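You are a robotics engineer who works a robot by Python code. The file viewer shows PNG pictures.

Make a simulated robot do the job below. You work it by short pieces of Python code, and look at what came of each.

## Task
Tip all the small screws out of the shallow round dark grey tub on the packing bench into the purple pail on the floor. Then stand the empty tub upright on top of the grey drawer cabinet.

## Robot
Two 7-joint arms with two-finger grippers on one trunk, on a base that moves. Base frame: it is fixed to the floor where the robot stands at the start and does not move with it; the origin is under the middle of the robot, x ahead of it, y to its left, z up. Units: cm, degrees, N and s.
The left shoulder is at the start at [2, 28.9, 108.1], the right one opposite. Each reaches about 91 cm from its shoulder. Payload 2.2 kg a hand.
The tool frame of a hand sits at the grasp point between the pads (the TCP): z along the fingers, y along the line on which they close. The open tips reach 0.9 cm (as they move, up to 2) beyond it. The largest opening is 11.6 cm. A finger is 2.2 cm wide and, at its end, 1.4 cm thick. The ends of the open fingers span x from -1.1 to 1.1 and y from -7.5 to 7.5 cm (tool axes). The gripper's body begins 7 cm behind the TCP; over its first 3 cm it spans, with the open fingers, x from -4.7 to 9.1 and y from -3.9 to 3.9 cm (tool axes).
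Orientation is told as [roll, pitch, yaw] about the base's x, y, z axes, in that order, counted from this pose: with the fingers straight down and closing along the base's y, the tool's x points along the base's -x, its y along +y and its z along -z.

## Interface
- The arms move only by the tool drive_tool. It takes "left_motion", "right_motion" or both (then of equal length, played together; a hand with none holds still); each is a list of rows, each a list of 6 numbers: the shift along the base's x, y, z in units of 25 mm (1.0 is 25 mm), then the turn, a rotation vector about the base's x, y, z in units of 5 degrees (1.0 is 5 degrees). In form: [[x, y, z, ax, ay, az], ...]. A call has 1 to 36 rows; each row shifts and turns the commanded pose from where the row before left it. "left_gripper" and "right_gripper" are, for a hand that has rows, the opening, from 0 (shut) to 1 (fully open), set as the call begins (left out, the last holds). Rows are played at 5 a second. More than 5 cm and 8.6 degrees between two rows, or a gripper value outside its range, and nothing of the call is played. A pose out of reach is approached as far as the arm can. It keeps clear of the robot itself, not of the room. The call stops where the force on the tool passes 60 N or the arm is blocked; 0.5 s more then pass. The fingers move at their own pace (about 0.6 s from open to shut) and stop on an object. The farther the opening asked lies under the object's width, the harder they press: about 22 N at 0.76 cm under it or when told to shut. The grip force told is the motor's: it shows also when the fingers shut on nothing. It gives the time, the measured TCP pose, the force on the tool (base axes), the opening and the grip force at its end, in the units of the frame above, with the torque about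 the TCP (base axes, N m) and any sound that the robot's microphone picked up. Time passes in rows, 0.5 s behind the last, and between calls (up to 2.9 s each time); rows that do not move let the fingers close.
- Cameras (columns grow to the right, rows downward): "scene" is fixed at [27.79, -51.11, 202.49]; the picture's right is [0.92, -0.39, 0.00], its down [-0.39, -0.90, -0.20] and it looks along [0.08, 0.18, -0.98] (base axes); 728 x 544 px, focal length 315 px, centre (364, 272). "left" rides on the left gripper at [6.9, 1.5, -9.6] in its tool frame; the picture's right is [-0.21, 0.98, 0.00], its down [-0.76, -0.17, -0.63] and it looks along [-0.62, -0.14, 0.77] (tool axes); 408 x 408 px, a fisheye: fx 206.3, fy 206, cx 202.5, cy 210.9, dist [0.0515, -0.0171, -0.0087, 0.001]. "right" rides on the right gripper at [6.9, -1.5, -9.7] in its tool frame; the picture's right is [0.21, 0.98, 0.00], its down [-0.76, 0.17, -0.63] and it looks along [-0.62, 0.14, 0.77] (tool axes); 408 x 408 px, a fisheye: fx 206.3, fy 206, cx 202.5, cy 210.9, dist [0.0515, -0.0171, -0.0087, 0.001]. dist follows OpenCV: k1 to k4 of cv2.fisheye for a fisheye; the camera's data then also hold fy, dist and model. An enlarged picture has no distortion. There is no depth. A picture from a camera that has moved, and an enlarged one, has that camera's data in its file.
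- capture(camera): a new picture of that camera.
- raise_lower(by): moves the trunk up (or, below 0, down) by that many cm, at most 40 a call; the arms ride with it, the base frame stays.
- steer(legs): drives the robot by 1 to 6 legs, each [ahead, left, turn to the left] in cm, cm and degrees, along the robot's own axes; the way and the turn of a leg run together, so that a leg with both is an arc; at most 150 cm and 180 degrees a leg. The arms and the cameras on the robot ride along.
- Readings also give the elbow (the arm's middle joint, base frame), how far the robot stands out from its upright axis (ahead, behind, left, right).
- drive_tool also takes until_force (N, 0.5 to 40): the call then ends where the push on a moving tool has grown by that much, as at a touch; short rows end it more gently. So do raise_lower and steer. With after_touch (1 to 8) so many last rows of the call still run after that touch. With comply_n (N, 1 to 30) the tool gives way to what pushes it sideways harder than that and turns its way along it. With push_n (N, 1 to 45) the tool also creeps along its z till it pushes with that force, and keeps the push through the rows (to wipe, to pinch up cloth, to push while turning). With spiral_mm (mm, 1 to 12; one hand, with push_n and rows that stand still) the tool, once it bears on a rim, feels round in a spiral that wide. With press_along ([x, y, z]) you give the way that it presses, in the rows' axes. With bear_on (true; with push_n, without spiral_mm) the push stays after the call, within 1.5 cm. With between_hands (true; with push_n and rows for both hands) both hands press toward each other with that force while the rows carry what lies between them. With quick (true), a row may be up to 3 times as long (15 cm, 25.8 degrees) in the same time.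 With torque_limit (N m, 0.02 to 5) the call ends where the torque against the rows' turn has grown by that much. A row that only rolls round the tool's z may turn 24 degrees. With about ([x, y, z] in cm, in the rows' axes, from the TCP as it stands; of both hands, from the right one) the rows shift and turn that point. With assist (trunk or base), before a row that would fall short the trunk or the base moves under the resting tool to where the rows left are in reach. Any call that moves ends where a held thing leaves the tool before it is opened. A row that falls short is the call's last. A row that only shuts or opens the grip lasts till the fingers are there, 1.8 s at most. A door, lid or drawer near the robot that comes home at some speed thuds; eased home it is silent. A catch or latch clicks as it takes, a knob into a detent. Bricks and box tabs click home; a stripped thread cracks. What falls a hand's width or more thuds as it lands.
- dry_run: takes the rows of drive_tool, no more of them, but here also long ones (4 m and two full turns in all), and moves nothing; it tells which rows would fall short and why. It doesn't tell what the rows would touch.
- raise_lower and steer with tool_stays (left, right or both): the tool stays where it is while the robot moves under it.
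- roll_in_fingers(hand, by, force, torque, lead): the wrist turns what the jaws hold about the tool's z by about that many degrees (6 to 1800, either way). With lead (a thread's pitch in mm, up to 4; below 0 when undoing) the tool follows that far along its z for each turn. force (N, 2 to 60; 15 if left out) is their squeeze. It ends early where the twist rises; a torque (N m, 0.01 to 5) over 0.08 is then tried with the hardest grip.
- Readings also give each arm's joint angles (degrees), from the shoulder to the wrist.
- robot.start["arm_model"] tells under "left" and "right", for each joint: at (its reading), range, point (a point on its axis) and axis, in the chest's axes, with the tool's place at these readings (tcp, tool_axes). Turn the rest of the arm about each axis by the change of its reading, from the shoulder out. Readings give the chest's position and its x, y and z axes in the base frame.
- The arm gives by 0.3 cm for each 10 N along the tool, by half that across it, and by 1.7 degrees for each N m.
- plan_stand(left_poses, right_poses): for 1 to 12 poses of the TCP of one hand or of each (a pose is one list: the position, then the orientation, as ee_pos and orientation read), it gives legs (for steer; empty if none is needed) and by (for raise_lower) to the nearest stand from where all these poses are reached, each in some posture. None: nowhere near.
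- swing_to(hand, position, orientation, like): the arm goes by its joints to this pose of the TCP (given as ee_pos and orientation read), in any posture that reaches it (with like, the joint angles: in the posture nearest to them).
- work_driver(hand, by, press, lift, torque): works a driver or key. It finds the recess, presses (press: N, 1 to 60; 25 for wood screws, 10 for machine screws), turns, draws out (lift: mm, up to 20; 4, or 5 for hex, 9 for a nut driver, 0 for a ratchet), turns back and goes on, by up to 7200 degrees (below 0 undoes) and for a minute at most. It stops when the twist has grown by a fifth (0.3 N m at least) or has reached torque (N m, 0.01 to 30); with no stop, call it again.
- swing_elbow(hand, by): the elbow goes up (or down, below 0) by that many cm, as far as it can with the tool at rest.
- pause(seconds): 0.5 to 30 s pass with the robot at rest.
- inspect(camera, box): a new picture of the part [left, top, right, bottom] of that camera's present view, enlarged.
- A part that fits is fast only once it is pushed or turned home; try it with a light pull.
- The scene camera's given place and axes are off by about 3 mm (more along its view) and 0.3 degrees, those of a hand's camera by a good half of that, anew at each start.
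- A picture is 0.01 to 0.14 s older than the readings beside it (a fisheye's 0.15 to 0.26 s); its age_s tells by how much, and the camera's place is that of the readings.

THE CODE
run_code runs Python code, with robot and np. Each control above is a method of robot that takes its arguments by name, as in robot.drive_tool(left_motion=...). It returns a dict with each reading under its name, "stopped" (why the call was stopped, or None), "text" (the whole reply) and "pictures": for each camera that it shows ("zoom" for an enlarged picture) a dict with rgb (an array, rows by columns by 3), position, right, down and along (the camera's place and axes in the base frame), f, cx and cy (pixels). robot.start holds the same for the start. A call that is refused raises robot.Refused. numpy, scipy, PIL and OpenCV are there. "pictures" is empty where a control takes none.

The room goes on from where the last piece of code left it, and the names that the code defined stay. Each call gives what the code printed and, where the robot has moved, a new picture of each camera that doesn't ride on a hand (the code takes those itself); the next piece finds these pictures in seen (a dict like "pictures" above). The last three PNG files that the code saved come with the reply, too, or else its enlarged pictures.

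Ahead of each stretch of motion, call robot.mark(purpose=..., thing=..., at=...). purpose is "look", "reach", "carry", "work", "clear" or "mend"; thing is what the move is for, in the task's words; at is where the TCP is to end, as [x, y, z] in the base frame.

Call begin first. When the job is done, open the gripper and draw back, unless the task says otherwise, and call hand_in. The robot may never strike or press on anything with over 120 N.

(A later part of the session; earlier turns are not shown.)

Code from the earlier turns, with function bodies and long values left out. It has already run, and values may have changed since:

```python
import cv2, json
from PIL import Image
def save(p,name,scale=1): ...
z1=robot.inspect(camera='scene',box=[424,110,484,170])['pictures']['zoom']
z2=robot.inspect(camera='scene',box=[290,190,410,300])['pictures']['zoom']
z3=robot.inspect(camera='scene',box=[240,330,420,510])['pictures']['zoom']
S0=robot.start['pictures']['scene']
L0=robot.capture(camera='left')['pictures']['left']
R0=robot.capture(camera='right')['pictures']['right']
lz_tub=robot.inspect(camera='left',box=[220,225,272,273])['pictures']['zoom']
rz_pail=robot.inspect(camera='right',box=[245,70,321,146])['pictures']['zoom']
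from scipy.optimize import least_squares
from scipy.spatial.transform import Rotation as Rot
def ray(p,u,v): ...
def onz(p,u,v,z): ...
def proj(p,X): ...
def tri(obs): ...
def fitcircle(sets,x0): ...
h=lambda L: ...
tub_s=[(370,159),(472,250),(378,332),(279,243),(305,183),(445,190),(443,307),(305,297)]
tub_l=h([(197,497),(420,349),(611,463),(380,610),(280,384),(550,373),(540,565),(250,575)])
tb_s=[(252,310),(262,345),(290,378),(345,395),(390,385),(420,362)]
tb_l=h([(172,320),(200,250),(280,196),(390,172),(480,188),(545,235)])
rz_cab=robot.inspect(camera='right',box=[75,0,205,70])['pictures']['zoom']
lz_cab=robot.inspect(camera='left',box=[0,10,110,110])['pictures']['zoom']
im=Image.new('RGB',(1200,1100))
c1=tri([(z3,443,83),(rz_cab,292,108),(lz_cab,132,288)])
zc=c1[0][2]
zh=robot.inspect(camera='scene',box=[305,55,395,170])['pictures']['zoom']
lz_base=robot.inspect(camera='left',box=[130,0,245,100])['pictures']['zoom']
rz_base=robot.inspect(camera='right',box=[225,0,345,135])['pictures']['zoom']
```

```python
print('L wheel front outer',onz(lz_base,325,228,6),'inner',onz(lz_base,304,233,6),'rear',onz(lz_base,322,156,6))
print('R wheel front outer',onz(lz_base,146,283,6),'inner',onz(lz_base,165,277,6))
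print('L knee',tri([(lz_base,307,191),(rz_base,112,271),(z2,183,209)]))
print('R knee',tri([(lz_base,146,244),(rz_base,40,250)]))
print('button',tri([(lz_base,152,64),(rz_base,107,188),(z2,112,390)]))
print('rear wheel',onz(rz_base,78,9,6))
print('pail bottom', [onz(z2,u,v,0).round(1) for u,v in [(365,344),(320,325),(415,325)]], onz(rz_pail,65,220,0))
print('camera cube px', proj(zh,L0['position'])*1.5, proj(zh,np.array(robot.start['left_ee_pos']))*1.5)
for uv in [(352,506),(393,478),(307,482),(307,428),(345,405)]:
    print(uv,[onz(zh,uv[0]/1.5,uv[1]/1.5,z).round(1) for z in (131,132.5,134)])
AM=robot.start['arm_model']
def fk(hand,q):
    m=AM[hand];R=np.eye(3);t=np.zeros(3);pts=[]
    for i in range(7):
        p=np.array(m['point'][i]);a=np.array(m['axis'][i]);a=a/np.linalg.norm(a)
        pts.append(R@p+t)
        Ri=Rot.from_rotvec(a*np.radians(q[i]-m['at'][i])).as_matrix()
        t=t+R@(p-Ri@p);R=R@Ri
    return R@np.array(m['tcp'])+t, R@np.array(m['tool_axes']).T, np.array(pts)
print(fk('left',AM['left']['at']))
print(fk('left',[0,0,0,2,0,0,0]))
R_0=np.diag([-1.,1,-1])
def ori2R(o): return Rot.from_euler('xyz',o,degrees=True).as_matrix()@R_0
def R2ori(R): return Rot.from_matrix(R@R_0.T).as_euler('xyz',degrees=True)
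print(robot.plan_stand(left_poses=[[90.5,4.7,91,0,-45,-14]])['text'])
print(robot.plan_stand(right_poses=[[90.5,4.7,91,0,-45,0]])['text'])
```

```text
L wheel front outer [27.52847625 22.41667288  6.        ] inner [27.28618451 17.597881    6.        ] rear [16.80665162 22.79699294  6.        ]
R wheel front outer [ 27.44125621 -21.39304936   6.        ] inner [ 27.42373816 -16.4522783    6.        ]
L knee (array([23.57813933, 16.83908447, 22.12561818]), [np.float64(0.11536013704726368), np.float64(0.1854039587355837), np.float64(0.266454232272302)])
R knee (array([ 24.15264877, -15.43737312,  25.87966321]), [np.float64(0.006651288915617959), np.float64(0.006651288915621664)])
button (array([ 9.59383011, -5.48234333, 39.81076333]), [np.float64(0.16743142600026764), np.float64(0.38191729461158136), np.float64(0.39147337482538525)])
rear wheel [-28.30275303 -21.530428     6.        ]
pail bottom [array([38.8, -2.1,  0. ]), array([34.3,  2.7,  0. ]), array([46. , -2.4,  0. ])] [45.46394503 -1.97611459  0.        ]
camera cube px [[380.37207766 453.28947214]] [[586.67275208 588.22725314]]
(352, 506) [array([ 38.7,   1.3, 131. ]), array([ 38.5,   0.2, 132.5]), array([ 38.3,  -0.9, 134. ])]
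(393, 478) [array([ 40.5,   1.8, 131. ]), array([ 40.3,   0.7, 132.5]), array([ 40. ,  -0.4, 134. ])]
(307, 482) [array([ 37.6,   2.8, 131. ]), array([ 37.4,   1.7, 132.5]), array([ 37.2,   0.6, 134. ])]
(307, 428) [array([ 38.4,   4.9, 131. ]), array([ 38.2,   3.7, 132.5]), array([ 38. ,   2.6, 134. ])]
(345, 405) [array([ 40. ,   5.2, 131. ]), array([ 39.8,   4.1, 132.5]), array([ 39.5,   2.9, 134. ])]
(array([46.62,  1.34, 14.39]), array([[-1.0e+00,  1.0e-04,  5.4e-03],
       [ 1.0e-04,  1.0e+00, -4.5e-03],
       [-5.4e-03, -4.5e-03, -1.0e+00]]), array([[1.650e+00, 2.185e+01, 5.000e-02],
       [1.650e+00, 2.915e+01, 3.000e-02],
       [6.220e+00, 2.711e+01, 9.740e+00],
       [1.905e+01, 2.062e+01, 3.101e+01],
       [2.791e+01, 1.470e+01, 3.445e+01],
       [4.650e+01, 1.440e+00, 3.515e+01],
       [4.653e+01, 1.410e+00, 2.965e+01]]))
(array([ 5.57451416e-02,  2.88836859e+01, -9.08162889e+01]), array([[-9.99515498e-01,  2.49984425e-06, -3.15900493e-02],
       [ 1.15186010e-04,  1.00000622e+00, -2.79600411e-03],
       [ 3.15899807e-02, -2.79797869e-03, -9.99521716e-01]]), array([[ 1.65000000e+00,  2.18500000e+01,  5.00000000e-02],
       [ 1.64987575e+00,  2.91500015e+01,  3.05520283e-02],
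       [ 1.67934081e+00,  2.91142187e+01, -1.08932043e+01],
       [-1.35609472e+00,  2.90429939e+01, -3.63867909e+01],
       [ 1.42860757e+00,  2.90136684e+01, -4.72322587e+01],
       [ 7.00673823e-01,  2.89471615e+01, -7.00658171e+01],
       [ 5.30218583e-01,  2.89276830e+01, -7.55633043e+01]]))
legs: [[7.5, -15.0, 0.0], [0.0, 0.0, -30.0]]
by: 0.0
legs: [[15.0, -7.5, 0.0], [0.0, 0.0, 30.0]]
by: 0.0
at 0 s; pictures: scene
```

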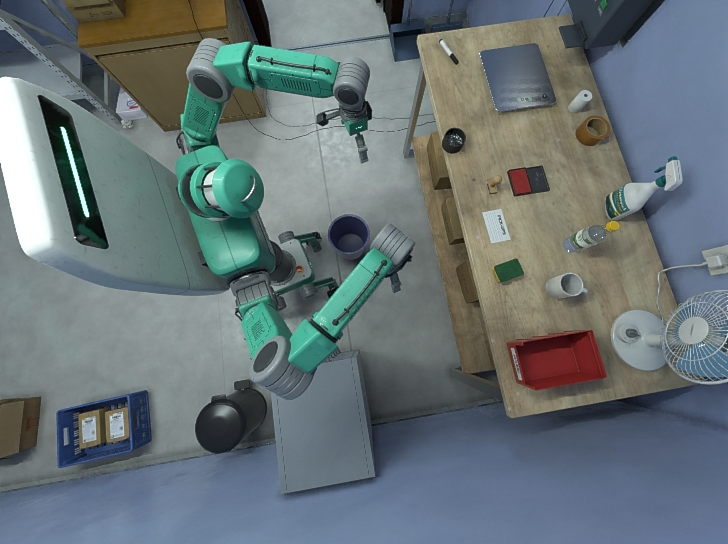

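```python
PAIL=np.array([42.7,6.8]);TUB=np.array([90.2,4.7,88.2])
def Rz(a): return Rot.from_euler('z',a,degrees=True).as_matrix()
def arc(leg,n=100,start=(0,0,0)):
    x,y,hh=start;out=[]
    for i in range(n):
        hm=np.radians(hh+leg[2]/n/2)
        x+=(leg[0]*np.cos(hm)-leg[1]*np.sin(hm))/n;y+=(leg[0]*np.sin(hm)+leg[1]*np.cos(hm))/n;hh+=leg[2]/n
        out.append((x,y,hh))
    return np.array(out)
W=np.array([[27.5,22.4],[27.5,17],[27.5,-22],[27.5,-17],[-28,22],[-28,-22]])
cabA=np.array([21.7,-57.5]);cabB=np.array([-11.1,-49.4])
def segd(p,a,b):
    t=np.clip((p-a)@(b-a)/((b-a)@(b-a)),0,1);return np.linalg.norm(p-a-t*(b-a))
for leg in ([-10,-8,-55],[-12,-10,-65],[-14,-9,-62],[-15,-8,-60],[-14,-10,-65],[-16,-8,-65],[-13,-10,-60]):
    A=arc(leg);cp=1e9;cc=1e9
    for x,y,hh in A:
        for w in W:
            p=Rz(hh)[:2,:2]@w+[x,y];cp=min(cp,np.linalg.norm(p-PAIL)-10.2);cc=min(cc,segd(p,cabA,cabB))
    S=Rz(A[-1,2])[:2,:2]@[2,28.9]+A[-1,:2]
    print(leg,A[-1].round(1),'clear pail %.1f cab %.1f'%(cp,cc),'S',S.round(1),'tub %.1f cab %.1f'%(np.linalg.norm(S-TUB[:2]),np.linalg.norm(S-[3,-63])))
def rows_from(poses,p0,R0_):
    rows=[];p=np.array(p0,float);R=R0_
    for P,Rn in poses:
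        rows.append(list((np.array(P)-p)/2.5)+list(Rot.from_matrix(Rn@R.T).as_rotvec(degrees=True)/5));p=np.array(P,float);R=Rn
    return [[float(v) for v in r] for r in rows]
def toolR(yaw,a,tilt=0):
    return Rz(yaw)@Rot.from_euler('y',-(90-a)+tilt,degrees=True).as_matrix()@R_0
def virt(B,dz,P,R):
    M=Rz(-B[2]);return M@(np.array(P,float)-[B[0],B[1],dz]),M@R
st=robot.start
def test(B,yawp,a=45,dz=-22,dz2=-5):
    ps=[virt(B,0,[80,5.5,101],toolR(-4,a)),virt(B,0,[90.6,4.7,91],toolR(-4,a)),virt(B,0,[88,4.7,95],toolR(-4,a)),
        virt(B,0,[68,5,92],toolR(yawp/3,a)),virt(B,0,[50,6,72],toolR(yawp*.8,a)),virt(B,dz,[42.7,8,34],toolR(yawp,a))]
    for t,z in ((30,31),(60,30),(90,30),(110,30),(125,32),(140,35),(150,37),(100,33),(50,34),(0,40)):
        ps.append(virt(B,dz,[42.7,8,z],toolR(yawp,a,t)))
    ps+= [virt(B,dz2,[38,-30,86],toolR(-90,a)),virt(B,dz2,[4,-63,85],toolR(-98,a)),virt(B,dz2,[4,-63,80.4],toolR(-98,a))]
    r=robot.dry_run(left_motion=rows_from(ps,st['left_ee_pos'],ori2R(st['left_orientation'])))
    return r
for yawp in (-90,-115,90):
    try:
        r=test((-15,-2,-62),yawp);print(yawp,r['text'],r.keys())
    except Exception as e: print(yawp,e)
```

```text
[-10, -8, -55] [-12.1  -2.4 -55. ] clear pail 3.2 cab 11.6 S [12.7 12.6] tub 77.9 cab 76.2
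[-12, -10, -65] [-14.7  -1.9 -65. ] clear pail 3.3 cab 11.2 S [12.4  8.5] tub 77.9 cab 72.1
[-14, -9, -62] [-15.8  -0.5 -62. ] clear pail 4.1 cab 12.4 S [10.6 11.3] tub 79.9 cab 74.7
[-15, -8, -60] [-16.2   0.5 -60. ] clear pail 4.6 cab 13.3 S [ 9.8 13.3] tub 80.9 cab 76.6
[-14, -10, -65] [-16.3  -0.9 -65. ] clear pail 3.9 cab 11.8 S [10.8  9.5] tub 79.6 cab 73.0
[-16, -8, -65] [-16.9   1.8 -65. ] clear pail 4.6 cab 13.7 S [10.2 12.2] tub 80.4 cab 75.5
[-13, -10, -60] [-15.5  -2.1 -60. ] clear pail 4.0 cab 11.3 S [10.5 10.7] tub 79.9 cab 74.0
-90 left hand would fall short: row 18 (row 18: the arm would meet the robot's body; short by 5.9 cm and 1.0 degrees; another posture of the arm reaches the last pose; with assist the robot looks for a place from which the rows are in reach) dict_keys(['stopped', 'text', 'left hand would fall short', 'pictures'])
-115 left hand would fall short: row 10, 11, 12, 13, 14 (row 10: joint 1, 5 at its end (1 is at the shoulder); short by 0.1 cm and 16.0 degrees; another posture of the arm reaches the last pose; with assist the robot looks for a place from which the rows are in reach) dict_keys(['stopped', 'text', 'left hand would fall short', 'pictures'])
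90 left hand would fall short: row 6, 7, 8, 9, 10, 11, 12, 13, 14 (row 6: joint 3, 7 at its end (1 is at the shoulder); short by 7.8 cm and 8.0 degrees; another posture of the arm reaches the last pose; with assist the robot looks for a place from which the rows are in reach) dict_keys(['stopped', 'text', 'left hand would fall short', 'pictures'])
at 0 s; pictures: scene
```

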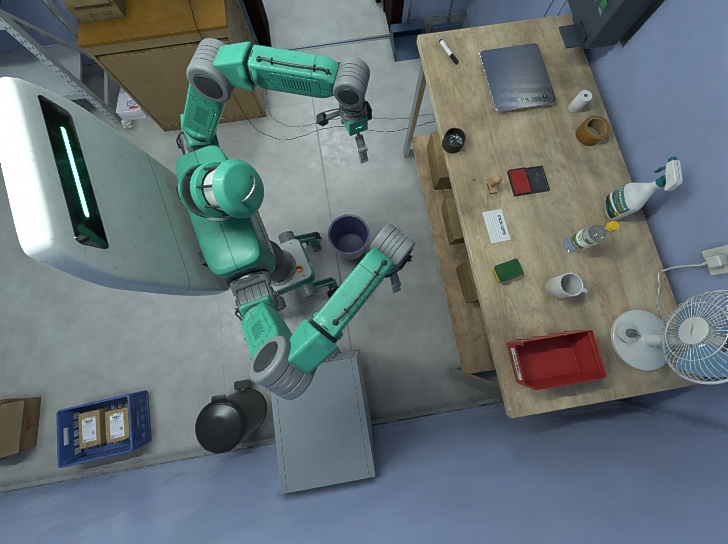

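```python
def evallegs(legs):
    s=(0,0,0);cp=1e9;cc=1e9
    for leg in legs:
        A=arc(leg,start=s);s=A[-1]
        for x,y,hh in A:
            for w in W:
                p=Rz(hh)[:2,:2]@w+[x,y];cp=min(cp,np.linalg.norm(p-PAIL)-10.2);cc=min(cc,segd(p,cabA,cabB))
    S=Rz(s[2])[:2,:2]@[2,28.9]+s[:2]
    print(legs,s.round(1),'clear pail %.1f cab %.1f'%(cp,cc),'S',S.round(1),'tub %.1f cab %.1f'%(np.linalg.norm(S-TUB[:2]),np.linalg.norm(S-[8,-65])))
    return s
def test(B,yawp,cab,yawc,a=45,dz=-22,dz2=0):
    ps=[virt(B,0,[80,5.5,101],toolR(-4,a)),virt(B,0,[90.6,4.7,91],toolR(-4,a)),virt(B,0,[88,4.7,95],toolR(-4,a)),
        virt(B,0,[68,5,92],toolR(yawp/3,a)),virt(B,0,[50,6,72],toolR(yawp*.8,a)),virt(B,dz,[42.7,8,34],toolR(yawp,a))]
    for t,z in ((30,31),(60,30),(90,30),(110,30),(125,32),(140,35),(150,37),(100,33),(50,34),(0,40)):
        ps.append(virt(B,dz,[42.7,8,z],toolR(yawp,a,t)))
    ps+= [virt(B,dz2,[38,-30,86],toolR(-90,a)),virt(B,dz2,[*cab,85],toolR(yawc,a)),virt(B,dz2,[*cab,80.4],toolR(yawc,a))]
    return robot.dry_run(left_motion=rows_from(ps,st['left_ee_pos'],ori2R(st['left_orientation'])))
for legs in ([[-10,-4,-25],[1,-2,-37]],[[-10,-4,-25],[1,-2,-45]],[[-10,-4,-25],[1,-3,-52]]):
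    B=evallegs(legs)
    for cab,yawc in (((8,-66),-100),((4,-65),-104)):
        print('  ',cab,yawc,test(B,-90,cab,yawc)['text'][:170])
```

```text
[[-10, -4, -25], [1, -2, -37]] [-11.2  -3.8 -62. ] clear pail 7.0 cab 10.9 S [15.3  8. ] tub 75.0 cab 73.3
   (8, -66) -100 left hand would fall short: row 18 (row 18: the arm would meet the robot's body; short by 2.4 cm and 0.0 degrees; another posture of the arm reaches the last pose; with a
   (4, -65) -104 left hand would fall short: row 18 (row 18: the arm would meet the robot's body; short by 3.7 cm and 1.0 degrees; another posture of the arm reaches the last pose; with a
[[-10, -4, -25], [1, -2, -45]] [-11.3  -3.8 -70. ] clear pail 7.0 cab 11.1 S [16.5  4.2] tub 73.7 cab 69.8
   (8, -66) -100 left hand would fall short: row 1, 2, 3, 4, 5, 6, 7, 8 (row 1: joint 1, 6 at its end (1 is at the shoulder); short by 40.5 cm and 34.0 degrees; another posture of the arm
   (4, -65) -104 left hand would fall short: row 1, 2, 3, 4, 5, 6, 7, 8 (row 1: joint 1, 6 at its end (1 is at the shoulder); short by 40.5 cm and 34.0 degrees; another posture of the arm
[[-10, -4, -25], [1, -3, -52]] [-12.2  -4.3 -77. ] clear pail 7.0 cab 10.9 S [16.4  0.3] tub 73.9 cab 65.8
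   (8, -66) -100 left hand would fall short: row 1, 2, 3, 4, 5, 6, 7, 8, 9, 10, 11, 17, 18 (row 1: joint 1, 6 at its end (1 is at the shoulder); short by 51.5 cm and 43.0 degrees; another
   (4, -65) -104 left hand would fall short: row 1, 2, 3, 4, 5, 6, 7, 8, 9, 10, 11, 17, 18 (row 1: joint 1, 6 at its end (1 is at the shoulder); short by 51.5 cm and 43.0 degrees; another
at 0 s; pictures: scene
```

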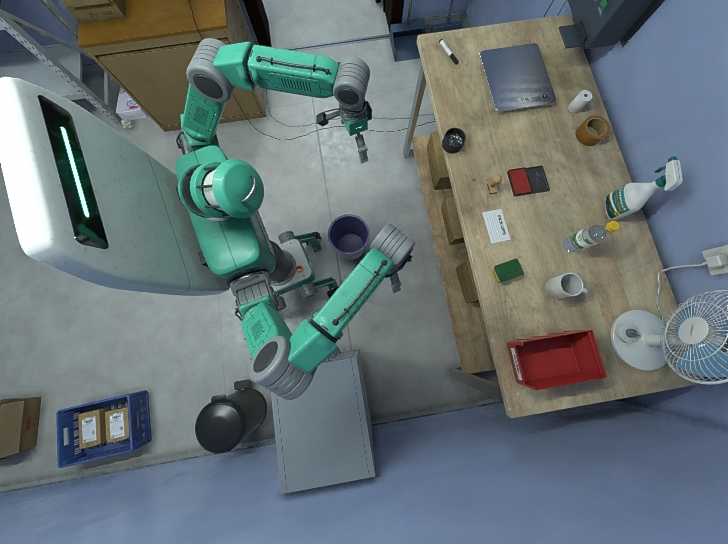

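```python
def test(B,B2,yawp,cab=(3,-66),yawc=-104,a=45,dz=-22,dz2=0,yawg=-8):
    ps=[virt(B,0,[78,6.5,102],toolR(yawg,a)),virt(B,0,[90.6,4.7,91],toolR(yawg,a)),virt(B,0,[88,4.7,95],toolR(yawg,a)),
        virt(B,0,[68,5,92],toolR(yawp/3,a)),virt(B,0,[50,6,72],toolR(yawp*.8,a)),virt(B,dz,[42.7,8,34],toolR(yawp,a))]
    for t,z in ((30,31),(60,29),(90,28),(110,29),(125,32),(140,35),(155,38),(100,33),(50,34),(0,40)):
        ps.append(virt(B,dz,[42.7,8,z],toolR(yawp,a,t)))
    ps+= [virt(B2,dz2,[*cab,87],toolR(yawc,a)),virt(B2,dz2,[*cab,80.4],toolR(yawc,a))]
    return robot.dry_run(left_motion=rows_from(ps,st['left_ee_pos'],ori2R(st['left_orientation'])))
for legs in ([[-10,-4,-25],[2,-2,-25]],[[-9,-5,-22],[3,-3,-23]],[[-9,-5,-22],[2,-3,-30]]):
    B=evallegs(legs);B2=evallegs(legs+[[0,0,-85-B[2]]])
    for yawp in (-75,-90):
        print('  ',yawp,test(B,B2,yawp)['text'][:200])
```

```text
[[-10, -4, -25], [2, -2, -25]] [-10.2  -4.5 -50. ] clear pail 7.0 cab 9.8 S [13.2 12.5] tub 77.4 cab 77.7
[[-10, -4, -25], [2, -2, -25], [0, 0, np.float64(-35.0)]] [-10.2  -4.5 -85. ] clear pail 7.0 cab 9.7 S [18.8 -4. ] tub 71.9 cab 62.0
   -75 left hand would fall short: row 9, 10, 11, 12, 13, 14, 15, 17, 18 (row 9: joint 1, 2 at its end (1 is at the shoulder); short by 0.7 cm and 20.0 degrees; another posture of the arm reaches the last po
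   -90 left hand would fall short: row 9, 10, 11, 12, 13, 14, 15, 17, 18 (row 9: joint 1, 2, 5 at its end (1 is at the shoulder); short by 0.6 cm and 16.0 degrees; another posture of the arm reaches the last
[[-9, -5, -22], [3, -3, -23]] [ -8.9  -7.3 -45. ] clear pail 6.9 cab 8.4 S [13.  11.7] tub 77.6 cab 76.9
[[-9, -5, -22], [3, -3, -23], [0, 0, np.float64(-40.00000000000017)]] [ -8.9  -7.3 -85. ] clear pail 6.9 cab 6.9 S [20.1 -6.8] tub 71.1 cab 59.5
   -75 left hand would fall short: row 9, 10, 11, 12, 13, 14, 15, 17, 18 (row 9: joint 1, 2 at its end (1 is at the shoulder); short by 0.8 cm and 23.0 degrees; another posture of the arm reaches the last po
   -90 left hand would fall short: row 9, 10, 11, 12, 13, 14, 15, 17, 18 (row 9: joint 1, 2, 5 at its end (1 is at the shoulder); short by 0.7 cm and 20.0 degrees; another posture of the arm reaches the last
[[-9, -5, -22], [2, -3, -30]] [ -9.9  -6.7 -52. ] clear pail 6.9 cab 7.5 S [14.1  9.5] tub 76.3 cab 74.7
[[-9, -5, -22], [2, -3, -30], [0, 0, np.float64(-33.00000000000018)]] [ -9.9  -6.7 -85. ] clear pail 6.9 cab 7.5 S [19.  -6.2] tub 72.0 cab 59.8
   -75 left hand would fall short: row 9, 10, 11, 12, 13, 14, 15, 17, 18 (row 9: joint 1, 2 at its end (1 is at the shoulder); short by 0.4 cm and 9.0 degrees; another posture of the arm reaches the last pos
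   -90 left hand would fall short: row 9, 10, 11, 12, 13, 14, 15, 17, 18 (row 9: joint 1, 2, 5 at its end (1 is at the shoulder); short by 0.2 cm and 7.0 degrees; another posture of the arm reaches the last
at 0 s; pictures: scene
```

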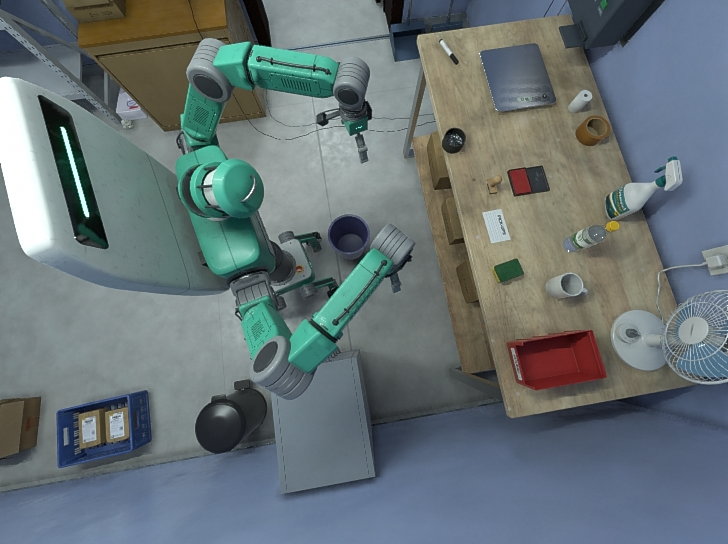

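```python
RNG=np.array(AM['left']['range']);CH=np.array([0.4,0,108.05])
def fkj(hand,q):
    m=AM[hand];R=np.eye(3);t=np.zeros(3);pts=[];axs=[]
    for i in range(7):
        p=np.array(m['point'][i]);a=np.array(m['axis'][i]);a=a/np.linalg.norm(a)
        pts.append(R@p+t);axs.append(R@a)
        Ri=cv2.Rodrigues(a*np.radians(q[i]-m['at'][i]))[0]
        t=t+R@(p-Ri@p);R=R@Ri
    P=R@np.array(m['tcp'])+t;pts=np.array(pts);axs=np.array(axs)
    J=np.r_[np.cross(axs,P-pts).T/20,axs.T]
    return P,R@np.array(m['tool_axes']).T,J,pts
def ikstep(hand,q,P,R,it=12,k=0.15):
    q=np.array(q,float);mid=RNG.mean(1);half=(RNG[:,1]-RNG[:,0])/2
    for i in range(it):
        p,r,J,_=fkj(hand,q)
        e=np.r_[(P-CH-p)/20,Rot.from_matrix(R@r.T).as_rotvec()]
        Jp=J.T@np.linalg.inv(J@J.T+1e-3*np.eye(6))
        g=-((q-mid)/half)**3*k*(i<it-3)
        q=q+np.degrees(Jp@e+(np.eye(7)-Jp@J)@g)
    return q,np.linalg.norm(e[:3])*20
def follow(hand,q,poses,show=True):
    p,r,_,_=fkj(hand,q);p=p+CH;r=Rot.from_matrix(r).as_matrix();out=[]
    for P,R in poses:
        rv=Rot.from_matrix(R@r.T).as_rotvec();n=int(max(np.linalg.norm(P-p)/6,np.degrees(np.linalg.norm(rv))/8))+1
        for i in range(1,n+1):
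            q,e=ikstep(hand,q,p+(P-p)*i/n,Rot.from_rotvec(rv*i/n).as_matrix()@r,it=7)
        p,r=P,R;out.append(q)
        if show: print('   ',P.round(0),q.round(0),'err %.1f'%e,'elbow',(fkj(hand,q)[3][3]+CH).round(0))
    return out
def path(B,yawp,a=45,dz=-22,yawg=-8,dy=0):
    ps=[virt(B,0,[78,6.5,102],toolR(yawg,a)),virt(B,0,[90.6,4.7,91],toolR(yawg,a)),
        virt(B,0,[68,5,92],toolR(yawp/3,a)),virt(B,0,[50,6,72],toolR(yawp*.8,a)),virt(B,dz,[42.7,8,34],toolR(yawp,a))]
    for t,z in ((30,31),(60,29),(90,28),(110,29),(125,32),(140,35),(155,38)):
        ps.append(virt(B,dz,[42.7,8,z],toolR(yawp+dy*t/140,a,t)))
    return ps
np.set_printoptions(suppress=True,linewidth=160)
B=(-10.2,-4.5,-52)
for yawp,dy in ((-90,0),(-20,-100),(0,100),(40,60),(-45,-60)):
    ps=path(B,yawp,dy=dy);print(yawp,dy);follow('left',AM['left']['at'],ps)
    print(robot.dry_run(left_motion=rows_from(ps,st['left_ee_pos'],ori2R(st['left_orientation'])))['text'][:160])
```

```text
-90 0
    [ 46.  76. 102.] [170.  39. -33.  99. -87. -18.  69.] err 0.0 elbow [  9.  53. 134.]
    [55. 85. 91.] [136.  53. -10.  65. -67. -16.  45.] err 0.0 elbow [ 19.  58. 121.]
    [41. 67. 92.] [142.  17. -53. 118. -61.  41.  47.] err 0.0 elbow [ 24.  42. 134.]
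    [29. 54. 72.] [114.  38. -41. 123. -70.  71.  -4.] err 0.0 elbow [ 28.  53. 117.]
    [23. 49. 56.] [ 82.  52. -11. 103. -80.  64. -20.] err 0.0 elbow [ 23.  58. 102.]
    [23. 49. 53.] [ 89.  38. -14. 110. -52.  37. -28.] err 0.0 elbow [ 30.  52. 105.]
    [23. 49. 51.] [ 86.  14. -16. 105. -26.  11. -27.] err 0.0 elbow [ 37.  39. 102.]
    [23. 49. 50.] [ 76.   0. -18.  87. -21. -27. -17.] err 0.0 elbow [37. 30. 97.]
    [23. 49. 51.] [ 69.   0. -15.  71. -27. -56. -12.] err 0.0 elbow [35. 30. 93.]
    [23. 49. 54.] [ 66.   1. -13.  63. -30. -75. -12.] err 0.0 elbow [34. 30. 90.]
    [23. 49. 57.] [ 61.   1. -14.  55. -32. -93. -13.] err 0.0 elbow [32. 30. 88.]
    [23. 49. 60.] [  55.    0.  -18.   48.  -32. -107.  -16.] err 0.0 elbow [30. 30. 85.]
left hand would fall short: row 8, 9, 10, 11, 12 (row 8: joint 1, 2, 5 at its end (1 is at the shoulder); short by 0.5 cm and 11.0 degrees; another posture of t
-20 -100
    [ 46.  76. 102.] [170.  39. -33.  99. -87. -18.  69.] err 0.0 elbow [  9.  53. 134.]
    [55. 85. 91.] [136.  53. -10.  65. -67. -16.  45.] err 0.0 elbow [ 19.  58. 121.]
    [41. 67. 92.] [132.   3. -53. 121. -43.  35.  65.] err 0.0 elbow [ 30.  34. 131.]
    [29. 54. 72.] [102.  13. -30. 139.  -7.  78.  31.] err 0.0 elbow [ 37.  39. 113.]
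    [23. 49. 56.] [ 73.  21.  -9. 120.  -0.  90.  20.] err 0.0 elbow [33. 43. 95.]
    [23. 49. 53.] [ 84.  24. -17. 115. -28.  50.  12.] err 0.0 elbow [ 34.  45. 102.]
    [23. 49. 51.] [ 88.  25. -10. 102. -47.   2.  10.] err 0.0 elbow [ 35.  45. 104.]
    [23. 49. 50.] [ 79.  16.  -2.  85. -49. -38.   2.] err 0.0 elbow [36. 39. 98.]
    [23. 49. 51.] [ 71.   7.  -2.  75. -53. -59.   1.] err 0.0 elbow [35. 33. 93.]
    [23. 49. 54.] [ 67.   0.  -5.  74. -57. -73.   3.] err 0.0 elbow [34. 30. 91.]
    [23. 49. 57.] [ 62.  -5.  -9.  73. -60. -85.   6.] err 0.0 elbow [33. 27. 89.]
    [23. 49. 60.] [ 57.  -9. -16.  72. -61. -96.  10.] err 0.0 elbow [31. 24. 86.]
left hand would fall short: row 4, 5, 6, 8, 9, 10, 11, 12 (row 4: joint 5 at its end (1 is at the shoulder); short by 6.6 cm and 3.0 degrees; another posture of
0 100
    [ 46.  76. 102.] [170.  39. -33.  99. -87. -18.  69.] err 0.0 elbow [  9.  53. 134.]
    [55. 85. 91.] [136.  53. -10.  65. -67. -16.  45.] err 0.0 elbow [ 19.  58. 121.]
    [41. 67. 92.] [130.  -0. -53. 121. -40.  30.  71.] err 0.0 elbow [ 31.  32. 130.]
    [29. 54. 72.] [102.   2. -27. 139.   8.  66.  46.] err 0.0 elbow [ 38.  32. 113.]
    [23. 49. 56.] [ 75.  10.  -9. 121.  21.  79.  37.] err 0.0 elbow [36. 36. 96.]
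    [23. 49. 53.] [ 89.  30.  -5. 116.   8.  38.  37.] err 0.0 elbow [ 33.  48. 104.]
    [23. 49. 51.] [ 87.  61.  10. 101.  -5.  -0.  40.] err 0.0 elbow [ 20.  61. 104.]
    [23. 49. 50.] [ 40.  75.  61.  83.  24. -34.  13.] err 0.0 elbow [ 9. 63. 98.]
    [23. 49. 51.] [ 27.  69.  65.  73.  49. -61.   1.] err 0.0 elbow [ 8. 62. 93.]
    [23. 49. 54.] [ 20.  66.  68.  72.  61. -78.  -4.] err 0.0 elbow [ 7. 61. 91.]
    [23. 49. 57.] [ 13.  63.  74.  70.  69. -94.  -7.] err 0.0 elbow [ 5. 60. 89.]
    [23. 49. 60.] [   6.   59.   84.   70.   73. -107.  -11.] err 0.0 elbow [ 4. 59. 86.]
left hand would fall short: row 4, 5, 6 (row 4: joint 5 at its end (1 is at the shoulder); short by 6.4 cm and 0.0 degrees; another posture of the arm reaches t
40 60
    [ 46.  76. 102.] [170.  39. -33.  99. -87. -18.  69.] err 0.0 elbow [  9.  53. 134.]
    [55. 85. 91.] [136.  53. -10.  65. -67. -16.  45.] err 0.0 elbow [ 19.  58. 121.]
    [41. 67. 92.] [128.  -4. -52. 119. -38.  18.  84.] err 0.0 elbow [ 32.  29. 129.]
    [29. 54. 72.] [101. -18. -32. 131.  23.  27.  73.] err 0.0 elbow [ 37.  20. 112.]
    [23. 49. 56.] [ 81.  -9. -16. 114.  56.  36.  55.] err 0.0 elbow [ 37.  24. 100.]
    [23. 49. 53.] [ 91.  31.  -3. 113.  25.  29.  52.] err 0.0 elbow [ 33.  48. 105.]
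    [23. 49. 51.] [ 84.  68.  17. 104.   2.   6.  49.] err 0.0 elbow [ 16.  62. 104.]
    [23. 49. 50.] [ 10.  77.  95.  88.  33. -27.   9.] err 0.0 elbow [ 4. 64. 97.]
    [23. 49. 51.] [ 11.  71.  85.  77.  52. -56.  -1.] err 0.0 elbow [ 5. 62. 93.]
    [23. 49. 54.] [ 11.  67.  79.  74.  61. -75.  -5.] err 0.0 elbow [ 5. 62. 91.]
    [23. 49. 57.] [  9.  63.  80.  70.  66. -92.  -7.] err 0.0 elbow [ 5. 60. 89.]
    [23. 49. 60.] [   5.   59.   85.   68.   69. -106.   -8.] err 0.0 elbow [ 4. 59. 87.]
every row is in reach
-45 -60
    [ 46.  76. 102.] [170.  39. -33.  99. -87. -18.  69.] err 0.0 elbow [  9.  53. 134.]
    [55. 85. 91.] [136.  53. -10.  65. -67. -16.  45.] err 0.0 elbow [ 19.  58. 121.]
    [41. 67. 92.] [135.   7. -54. 121. -48.  39.  58.] err 0.0 elbow [ 29.  36. 132.]
    [29. 54. 72.] [106.  26. -34. 136. -30.  82.  12.] err 0.0 elbow [ 34.  46. 114.]
    [23. 49. 56.] [ 74.  41.  -6. 117. -33.  86.  -8.] err 0.0 elbow [28. 53. 98.]
    [23. 49. 53.] [ 88.  35. -12. 114. -34.  43. -11.] err 0.0 elbow [ 31.  51. 104.]
    [23. 49. 51.] [ 88.  22. -11. 102. -31.   4. -11.] err 0.0 elbow [ 35.  43. 104.]
    [23. 49. 50.] [ 78.   9.  -9.  85. -33. -34.  -8.] err 0.0 elbow [37. 35. 98.]
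    [23. 49. 51.] [ 70.   4.  -8.  72. -38. -58.  -6.] err 0.0 elbow [35. 32. 93.]
    [23. 49. 54.] [ 67.   1.  -8.  68. -43. -74.  -5.] err 0.0 elbow [34. 30. 91.]
    [23. 49. 57.] [ 62.  -2. -10.  65. -47. -87.  -4.] err 0.0 elbow [33. 28. 89.]
    [23. 49. 60.] [ 57.  -5. -16.  62. -48. -99.  -4.] err 0.0 elbow [31. 27. 86.]
left hand would fall short: row 5, 8, 9, 10, 11, 12 (row 5: joint 2, 5 at its end (1 is at the shoulder); short by 5.6 cm and 3.0 degrees; another posture of th
at 0 s; pictures: scene
```

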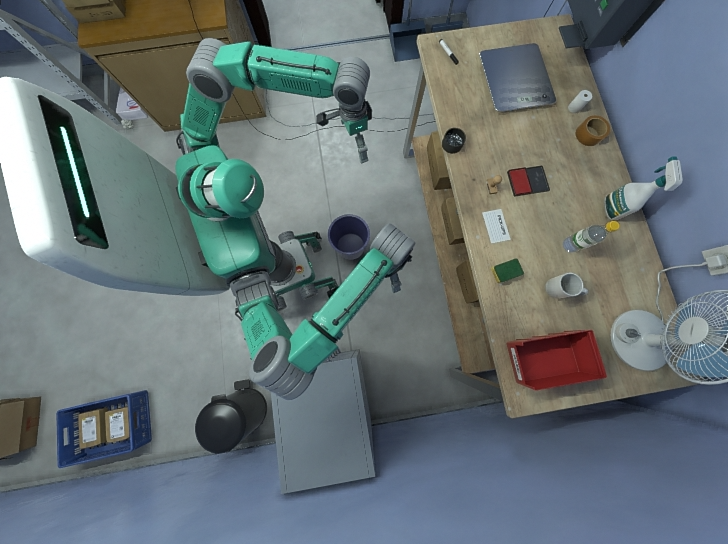

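```python
import time
def path(B,yawp,a=45,dz=-22,yawg=-8,f1=1/3,f2=.8,dy=0):
    ps=[virt(B,0,[78,6.5,102],toolR(yawg,a)),virt(B,0,[90.6,4.7,91],toolR(yawg,a)),virt(B,0,[88,4.7,95],toolR(yawg,a)),
        virt(B,0,[68,5,92],toolR(yawg+(yawp-yawg)*f1,a)),virt(B,0,[50,7,74],toolR(yawg+(yawp-yawg)*f2,a)),virt(B,dz,[42.7,9,34],toolR(yawp,a))]
    for t,z in ((30,31),(60,29),(90,29),(110,30),(125,32),(140,35),(152,37),(100,34),(50,36),(0,42)):
        ps.append(virt(B,dz,[42.7,8,z],toolR(yawp+dy*t/140,a,t)))
    return ps
def dr(ps,s=None):
    s=s or st
    return robot.dry_run(left_motion=rows_from(ps,s['left_ee_pos'],ori2R(s['left_orientation'])))['text'].replace('left hand would fall short: ','').replace(' (1 is at the shoulder)','')[:110]
t0=time.time()
for B in ((-11,-4,-54),(-11,-4,-58),(-11,-4,-62),(-13,-6,-58)):
    for yawp in (-70,-85,-100):
        for f1,f2 in ((.3,.8),(.6,1)):
            print(B,yawp,f1,dr(path(B,yawp,f1=f1,f2=f2)))
print(time.time()-t0)
```

```text
(-11, -4, -54) -70 0.3 row 9, 10, 11, 12, 13, 14, 15 (row 9: joint 1, 2 at its end; short by 0.1 cm and 14.0 degrees; another posture
(-11, -4, -54) -70 0.6 row 9, 10, 11, 12, 13, 14, 15 (row 9: joint 1, 2 at its end; short by 0.1 cm and 14.0 degrees; another posture
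(-11, -4, -54) -85 0.3 row 9, 10, 11, 12, 13, 14, 15 (row 9: joint 1, 2, 5 at its end; short by 0.3 cm and 10.0 degrees; another post
(-11, -4, -54) -85 0.6 row 9, 10, 11, 12, 13, 14, 15 (row 9: joint 1, 2, 5 at its end; short by 0.1 cm and 11.0 degrees; another post
(-11, -4, -54) -100 0.3 row 9, 10, 11, 12, 13, 14, 15 (row 9: joint 1, 5 at its end; short by 0.2 cm and 8.0 degrees; another posture 
(-11, -4, -54) -100 0.6 row 9, 10, 11, 12, 13, 14, 15 (row 9: joint 1, 5 at its end; short by 0.2 cm and 8.0 degrees; another posture 
(-11, -4, -58) -70 0.3 row 9, 10, 11, 12, 13, 14, 15 (row 9: joint 1, 6 at its end; short by 0.1 cm and 4.0 degrees; another posture 
(-11, -4, -58) -70 0.6 row 9, 10, 11, 12, 13, 14, 15 (row 9: joint 1, 6 at its end; short by 0.1 cm and 4.0 degrees; another posture 
(-11, -4, -58) -85 0.3 row 10, 11, 12, 13, 14, 15 (row 10: joint 1, 6 at its end; short by 1.0 cm and 21.0 degrees; another posture o
(-11, -4, -58) -85 0.6 row 10, 11, 12, 13, 14, 15 (row 10: joint 1, 6 at its end; short by 1.0 cm and 21.0 degrees; another posture o
(-11, -4, -58) -100 0.3 every row is in reach
(-11, -4, -58) -100 0.6 every row is in reach
(-11, -4, -62) -70 0.3 row 10, 11, 12, 13, 14 (row 10: joint 1, 6 at its end; short by 0.7 cm and 16.0 degrees; another posture of th
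(-11, -4, -62) -70 0.6 row 10, 11, 12, 13, 14 (row 10: joint 1, 7 at its end; short by 0.9 cm and 21.0 degrees; another posture of th
(-11, -4, -62) -85 0.3 every row is in reach
(-11, -4, -62) -85 0.6 every row is in reach
(-11, -4, -62) -100 0.3 every row is in reach
(-11, -4, -62) -100 0.6 every row is in reach
(-13, -6, -58) -70 0.3 row 10, 11, 12, 13, 14, 15 (row 10: joint 1, 6 at its end; short by 0.9 cm and 22.0 degrees; another posture o
(-13, -6, -58) -70 0.6 every row is in reach
(-13, -6, -58) -85 0.3 every row is in reach
(-13, -6, -58) -85 0.6 every row is in reach
(-13, -6, -58) -100 0.3 every row is in reach
(-13, -6, -58) -100 0.6 every row is in reach
26.592822313308716
at 0 s; pictures: scene
```

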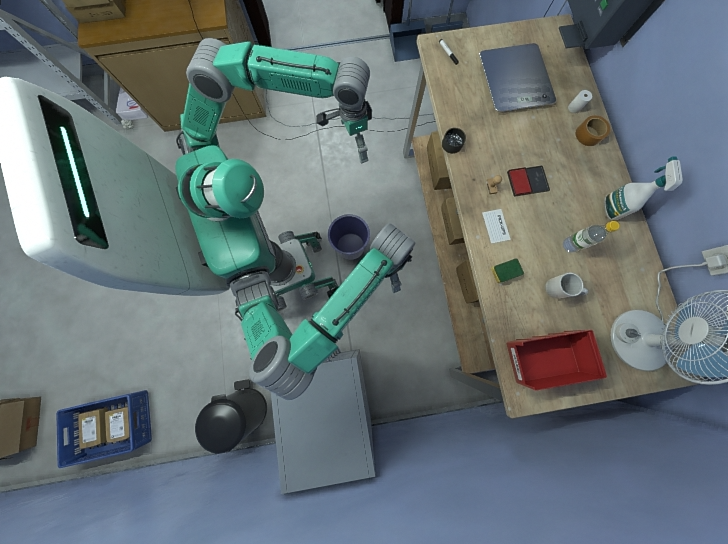

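```python
for B in ((-13,-5,-60),(-12,-4,-58),(-14,-6,-62),(-14,-4,-58),(-12,-6,-62),(-13,-5,-64)):
    for yawp in (-92,-104):
        ps=path(B,yawp,f1=.45,f2=.9)
        B2=(B[0],B[1],-90)
        ps+=[virt(B2,0,[3,-66,87],toolR(-104,45)),virt(B2,0,[3,-66,80.4],toolR(-104,45))]
        print(B,yawp,dr(ps))
for legs in ([[-10,-5,-25],[0.2,-2.8,-35]],[[-10,-5,-28],[0.5,-2.8,-32]],[[-11,-7.5,-35],[0,0,-25]],[[-11,-8,-30],[0,0,-30]]):
    evallegs(legs)
```

```text
(-13, -5, -60) -92 every row is in reach
(-13, -5, -60) -104 row 10, 11, 12, 13, 14 (row 10: joint 1, 5, 6 at its end; short by 0.6 cm and 13.0 degrees; another posture of
(-12, -4, -58) -92 every row is in reach
(-12, -4, -58) -104 row 10, 11, 12, 13, 14, 15, 17, 18 (row 10: joint 1, 5 at its end; short by 0.9 cm and 19.0 degrees; another p
(-14, -6, -62) -92 row 11, 12, 13, 14 (row 11: joint 7 at its end; short by 0.3 cm and 3.0 degrees; another posture of the arm re
(-14, -6, -62) -104 row 10, 11, 12, 13, 14 (row 10: joint 1, 5, 6 at its end; short by 0.6 cm and 8.0 degrees; another posture of 
(-14, -4, -58) -92 every row is in reach
(-14, -4, -58) -104 row 10, 11, 12, 13, 14, 15, 17, 18 (row 10: joint 1, 5 at its end; short by 0.9 cm and 21.0 degrees; another p
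(-12, -6, -62) -92 row 13 (row 13: joint 6, 7 at its end; short by 1.3 cm and 8.0 degrees; another posture of the arm reaches the
(-12, -6, -62) -104 row 10, 11, 12, 13, 14 (row 10: joint 1, 6 at its end; short by 0.5 cm and 8.0 degrees; another posture of the
(-13, -5, -64) -92 row 12, 13, 14 (row 12: joint 7 at its end; short by 0.8 cm and 4.0 degrees; another posture of the arm reache
(-13, -5, -64) -104 row 10, 11, 12, 13, 14, 16, 17, 18 (row 10: joint 1, 6 at its end; short by 0.5 cm and 7.0 degrees; another po
[[-10, -5, -25], [0.2, -2.8, -35]] [-12.5  -4.9 -60. ] clear pail 6.9 cab 9.8 S [13.6  7.9] tub 76.7 cab 73.1
[[-10, -5, -28], [0.5, -2.8, -32]] [-12.4  -4.7 -60. ] clear pail 6.6 cab 10.0 S [13.7  8. ] tub 76.6 cab 73.2
[[-11, -7.5, -35], [0, 0, -25]] [-12.5  -3.8 -60. ] clear pail 5.9 cab 10.4 S [13.5  8.9] tub 76.8 cab 74.1
[[-11, -8, -30], [0, 0, -30]] [-12.6  -4.8 -60. ] clear pail 6.5 cab 9.4 S [13.5  7.9] tub 76.8 cab 73.1
at 0 s; pictures: scene
```

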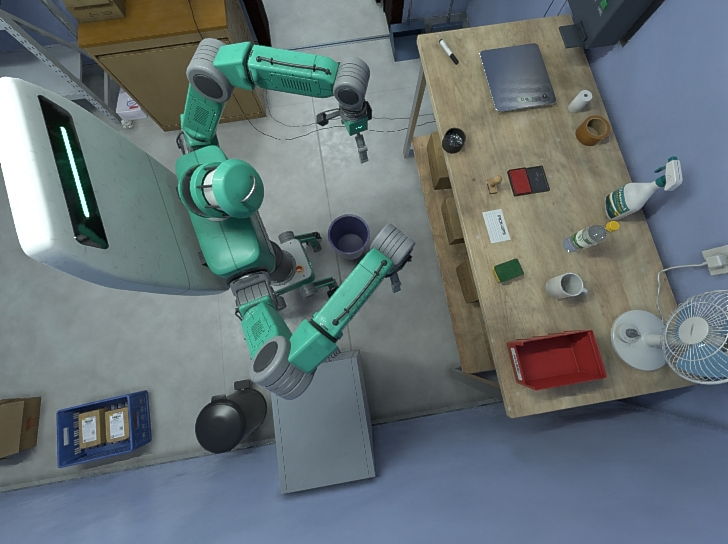

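```python
def ikstep(hand,q,P,R,it=12,k=0.0):
    q=np.array(q,float);mid=RNG.mean(1);half=(RNG[:,1]-RNG[:,0])/2
    for i in range(it):
        p,r,J,_=fkj(hand,q)
        e=np.r_[(P-CH-p)/20,Rot.from_matrix(R@r.T).as_rotvec()]
        if k==0 and np.linalg.norm(e)<1e-3: break
        Jp=J.T@np.linalg.inv(J@J.T+1e-3*np.eye(6))
        g=-((q-mid)/half)**3*k*(i<it-3)
        q=q+np.degrees(Jp@e+(np.eye(7)-Jp@J)@g)
    return q,np.linalg.norm(e[:3])*20
B=(-11,-4,-54)
ps=path(B,-85,f1=.3,f2=.8)
print('from the start posture');follow('left',AM['left']['at'],ps)
for seed in ([70,40,30,90,0,-70,0],[90,55,0,90,-30,-50,20]):
    q,e=ikstep('left',seed,*ps[0],it=30);print('seed',q.round(0),e)
    follow('left',q,ps)
```

```text
from the start posture
    [ 44.  78. 102.] [162.  30. -42.  98. -52.  -5.  43.] err 0.0 elbow [ 13.  49. 136.]
    [53. 87. 91.] [136.  51. -17.  65. -54. -13.  36.] err 0.0 elbow [ 20.  58. 122.]
    [51. 85. 95.] [145.  46. -25.  73. -54. -13.  39.] err 0.0 elbow [ 18.  56. 126.]
    [39. 69. 92.] [157.  29. -50. 118. -59.  26.  32.] err 0.0 elbow [ 16.  49. 136.]
    [27. 56. 74.] [140.  53. -50. 125. -78.  52.  -8.] err 0.0 elbow [ 16.  60. 122.]
    [21. 51. 56.] [ 123.   97.  -18.  104. -114.   23.  -14.] err 0.0 elbow [ -1.  65. 102.]
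    [22. 50. 53.] [ 184.   96.  -70.  110.   34.   22. -152.] err 0.0 elbow [  4.  65. 102.]
    [22. 50. 51.] [ 197.  109.  -70.  104.   54.   64. -169.] err 0.0 elbow [ 7. 63. 95.]
    [22. 50. 51.] [ 206.  125.  -74.   87.   59.   97. -173.] err 0.0 elbow [13. 57. 88.]
    [22. 50. 52.] [ 211.  135.  -79.   71.   60.  113. -176.] err 0.0 elbow [17. 53. 84.]
    [22. 50. 54.] [ 213.  141.  -83.   60.   61.  124. -180.] err 0.0 elbow [19. 49. 83.]
    [22. 50. 57.] [ 214.  146.  -87.   52.   61.  135. -183.] err 0.0 elbow [20. 47. 82.]
    [22. 50. 59.] [ 214.  149.  -91.   44.   60.  142. -187.] err 0.0 elbow [20. 45. 81.]
    [22. 50. 56.] [ 209.  125.  -74.   89.   62.  111. -172.] err 0.0 elbow [14. 57. 88.]
    [22. 50. 58.] [ 195.   95.  -68.  118.   55.   54. -166.] err 0.0 elbow [  5.  65. 102.]
    [22. 50. 64.] [ 277.   61. -151.  117.  -49.  -11.  -89.] err 0.0 elbow [-14.  62. 103.]
seed [525. 392. -40.  98. -69.  -8.  58.] 0.005327053743622776
    [ 44.  78. 102.] [525. 392. -40.  98. -69.  -8.  58.] err 0.0 elbow [ 12.  50. 136.]
    [53. 87. 91.] [498. 415. -12.  65. -68. -17.  44.] err 0.0 elbow [ 18.  59. 121.]
    [51. 85. 95.] [508. 411. -20.  73. -70. -17.  48.] err 0.0 elbow [ 16.  58. 125.]
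    [39. 69. 92.] [509. 384. -52. 118. -62.  35.  41.] err 0.0 elbow [ 20.  46. 135.]
    [27. 56. 74.] [490. 407. -48. 125. -75.  61.  -6.] err 0.0 elbow [ 21.  57. 121.]
    [21. 51. 56.] [444. 433.   2. 104. -89.  47. -23.] err 0.0 elbow [ 13.  64. 104.]
    [22. 50. 53.] [452. 414.  -5. 110. -43.  27. -45.] err 0.0 elbow [ 23.  59. 106.]
    [22. 50. 51.] [447. 381. -13. 104. -13.   8. -39.] err 0.0 elbow [ 36.  43. 103.]
    [22. 50. 51.] [437. 360. -22.  87.  -4. -28. -29.] err 0.0 elbow [37. 31. 97.]
    [22. 50. 52.] [428. 356. -27.  71.  -5. -55. -25.] err 0.0 elbow [35. 28. 92.]
    [22. 50. 54.] [422. 356. -30.  60.  -7. -75. -24.] err 0.0 elbow [33. 28. 88.]
    [22. 50. 57.] [416. 356. -32.  52. -10. -92. -24.] err 0.0 elbow [31. 28. 86.]
    [22. 50. 59.] [ 411.  358.  -35.   44.  -13. -105.  -26.] err 0.0 elbow [29. 29. 83.]
    [22. 50. 56.] [439. 356. -25.  89.  -5. -39. -28.] err 0.0 elbow [37. 28. 99.]
    [22. 50. 58.] [461. 392. -16. 118. -19.  16. -47.] err 0.0 elbow [ 33.  49. 111.]
    [22. 50. 64.] [506. 437. -49. 117. -94.  35. -23.] err 0.0 elbow [  7.  65. 112.]
seed [ 678. -203.  -54.  282. -657. -336. 1209.] 1.2818144792608599e-05
    [ 44.  78. 102.] [ 678. -203.  -54.  282. -657. -336. 1209.] err 0.0 elbow [ 24.  41. 135.]
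    [53. 87. 91.] [ 649. -216.  -47.  316. -656. -332. 1223.] err 0.0 elbow [ 31.  49. 120.]
    [51. 85. 95.] [ 657. -212.  -50.  307. -657. -332. 1220.] err 0.0 elbow [ 30.  47. 125.]
    [39. 69. 92.] [ 708. -232.  -38.  263. -657. -359. 1154.] err 0.0 elbow [  5.  57. 132.]
    [27. 56. 74.] [ 769. -256. -105.  255. -679. -347. 1113.] err 0.0 elbow [ -6.  64. 116.]
    [21. 51. 56.] [ 771. -288. -144.  276. -641. -314. 1072.] err 0.0 elbow [ 11.  64. 104.]
    [22. 50. 53.] [ 789. -296. -154.  270. -589. -350. 1030.] err 0.0 elbow [ 17.  62. 106.]
    [22. 50. 51.] [ 797. -335. -186.  276. -553. -363. 1038.] err 0.0 elbow [ 35.  44. 104.]
    [22. 50. 51.] [ 788. -355. -199.  293. -547. -399. 1052.] err 0.0 elbow [37. 31. 97.]
    [22. 50. 52.] [ 780. -358. -204.  309. -549. -426. 1056.] err 0.0 elbow [35. 29. 92.]
    [22. 50. 54.] [ 774. -358. -207.  320. -551. -445. 1056.] err 0.0 elbow [33. 29. 89.]
    [22. 50. 57.] [ 768. -358. -209.  329. -553. -462. 1055.] err 0.0 elbow [31. 29. 86.]
    [22. 50. 59.] [ 763. -356. -212.  336. -556. -476. 1052.] err 0.0 elbow [29. 30. 83.]
    [22. 50. 56.] [ 791. -358. -203.  291. -548. -410. 1053.] err 0.0 elbow [37. 29. 99.]
    [22. 50. 58.] [ 811. -323. -187.  263. -558. -355. 1030.] err 0.0 elbow [ 31.  51. 111.]
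    [22. 50. 64.] [ 837. -246. -170.  263. -560. -379.  963.] err 0.0 elbow [-13.  62. 104.]
at 0 s; pictures: none, as the robot has not moved
```

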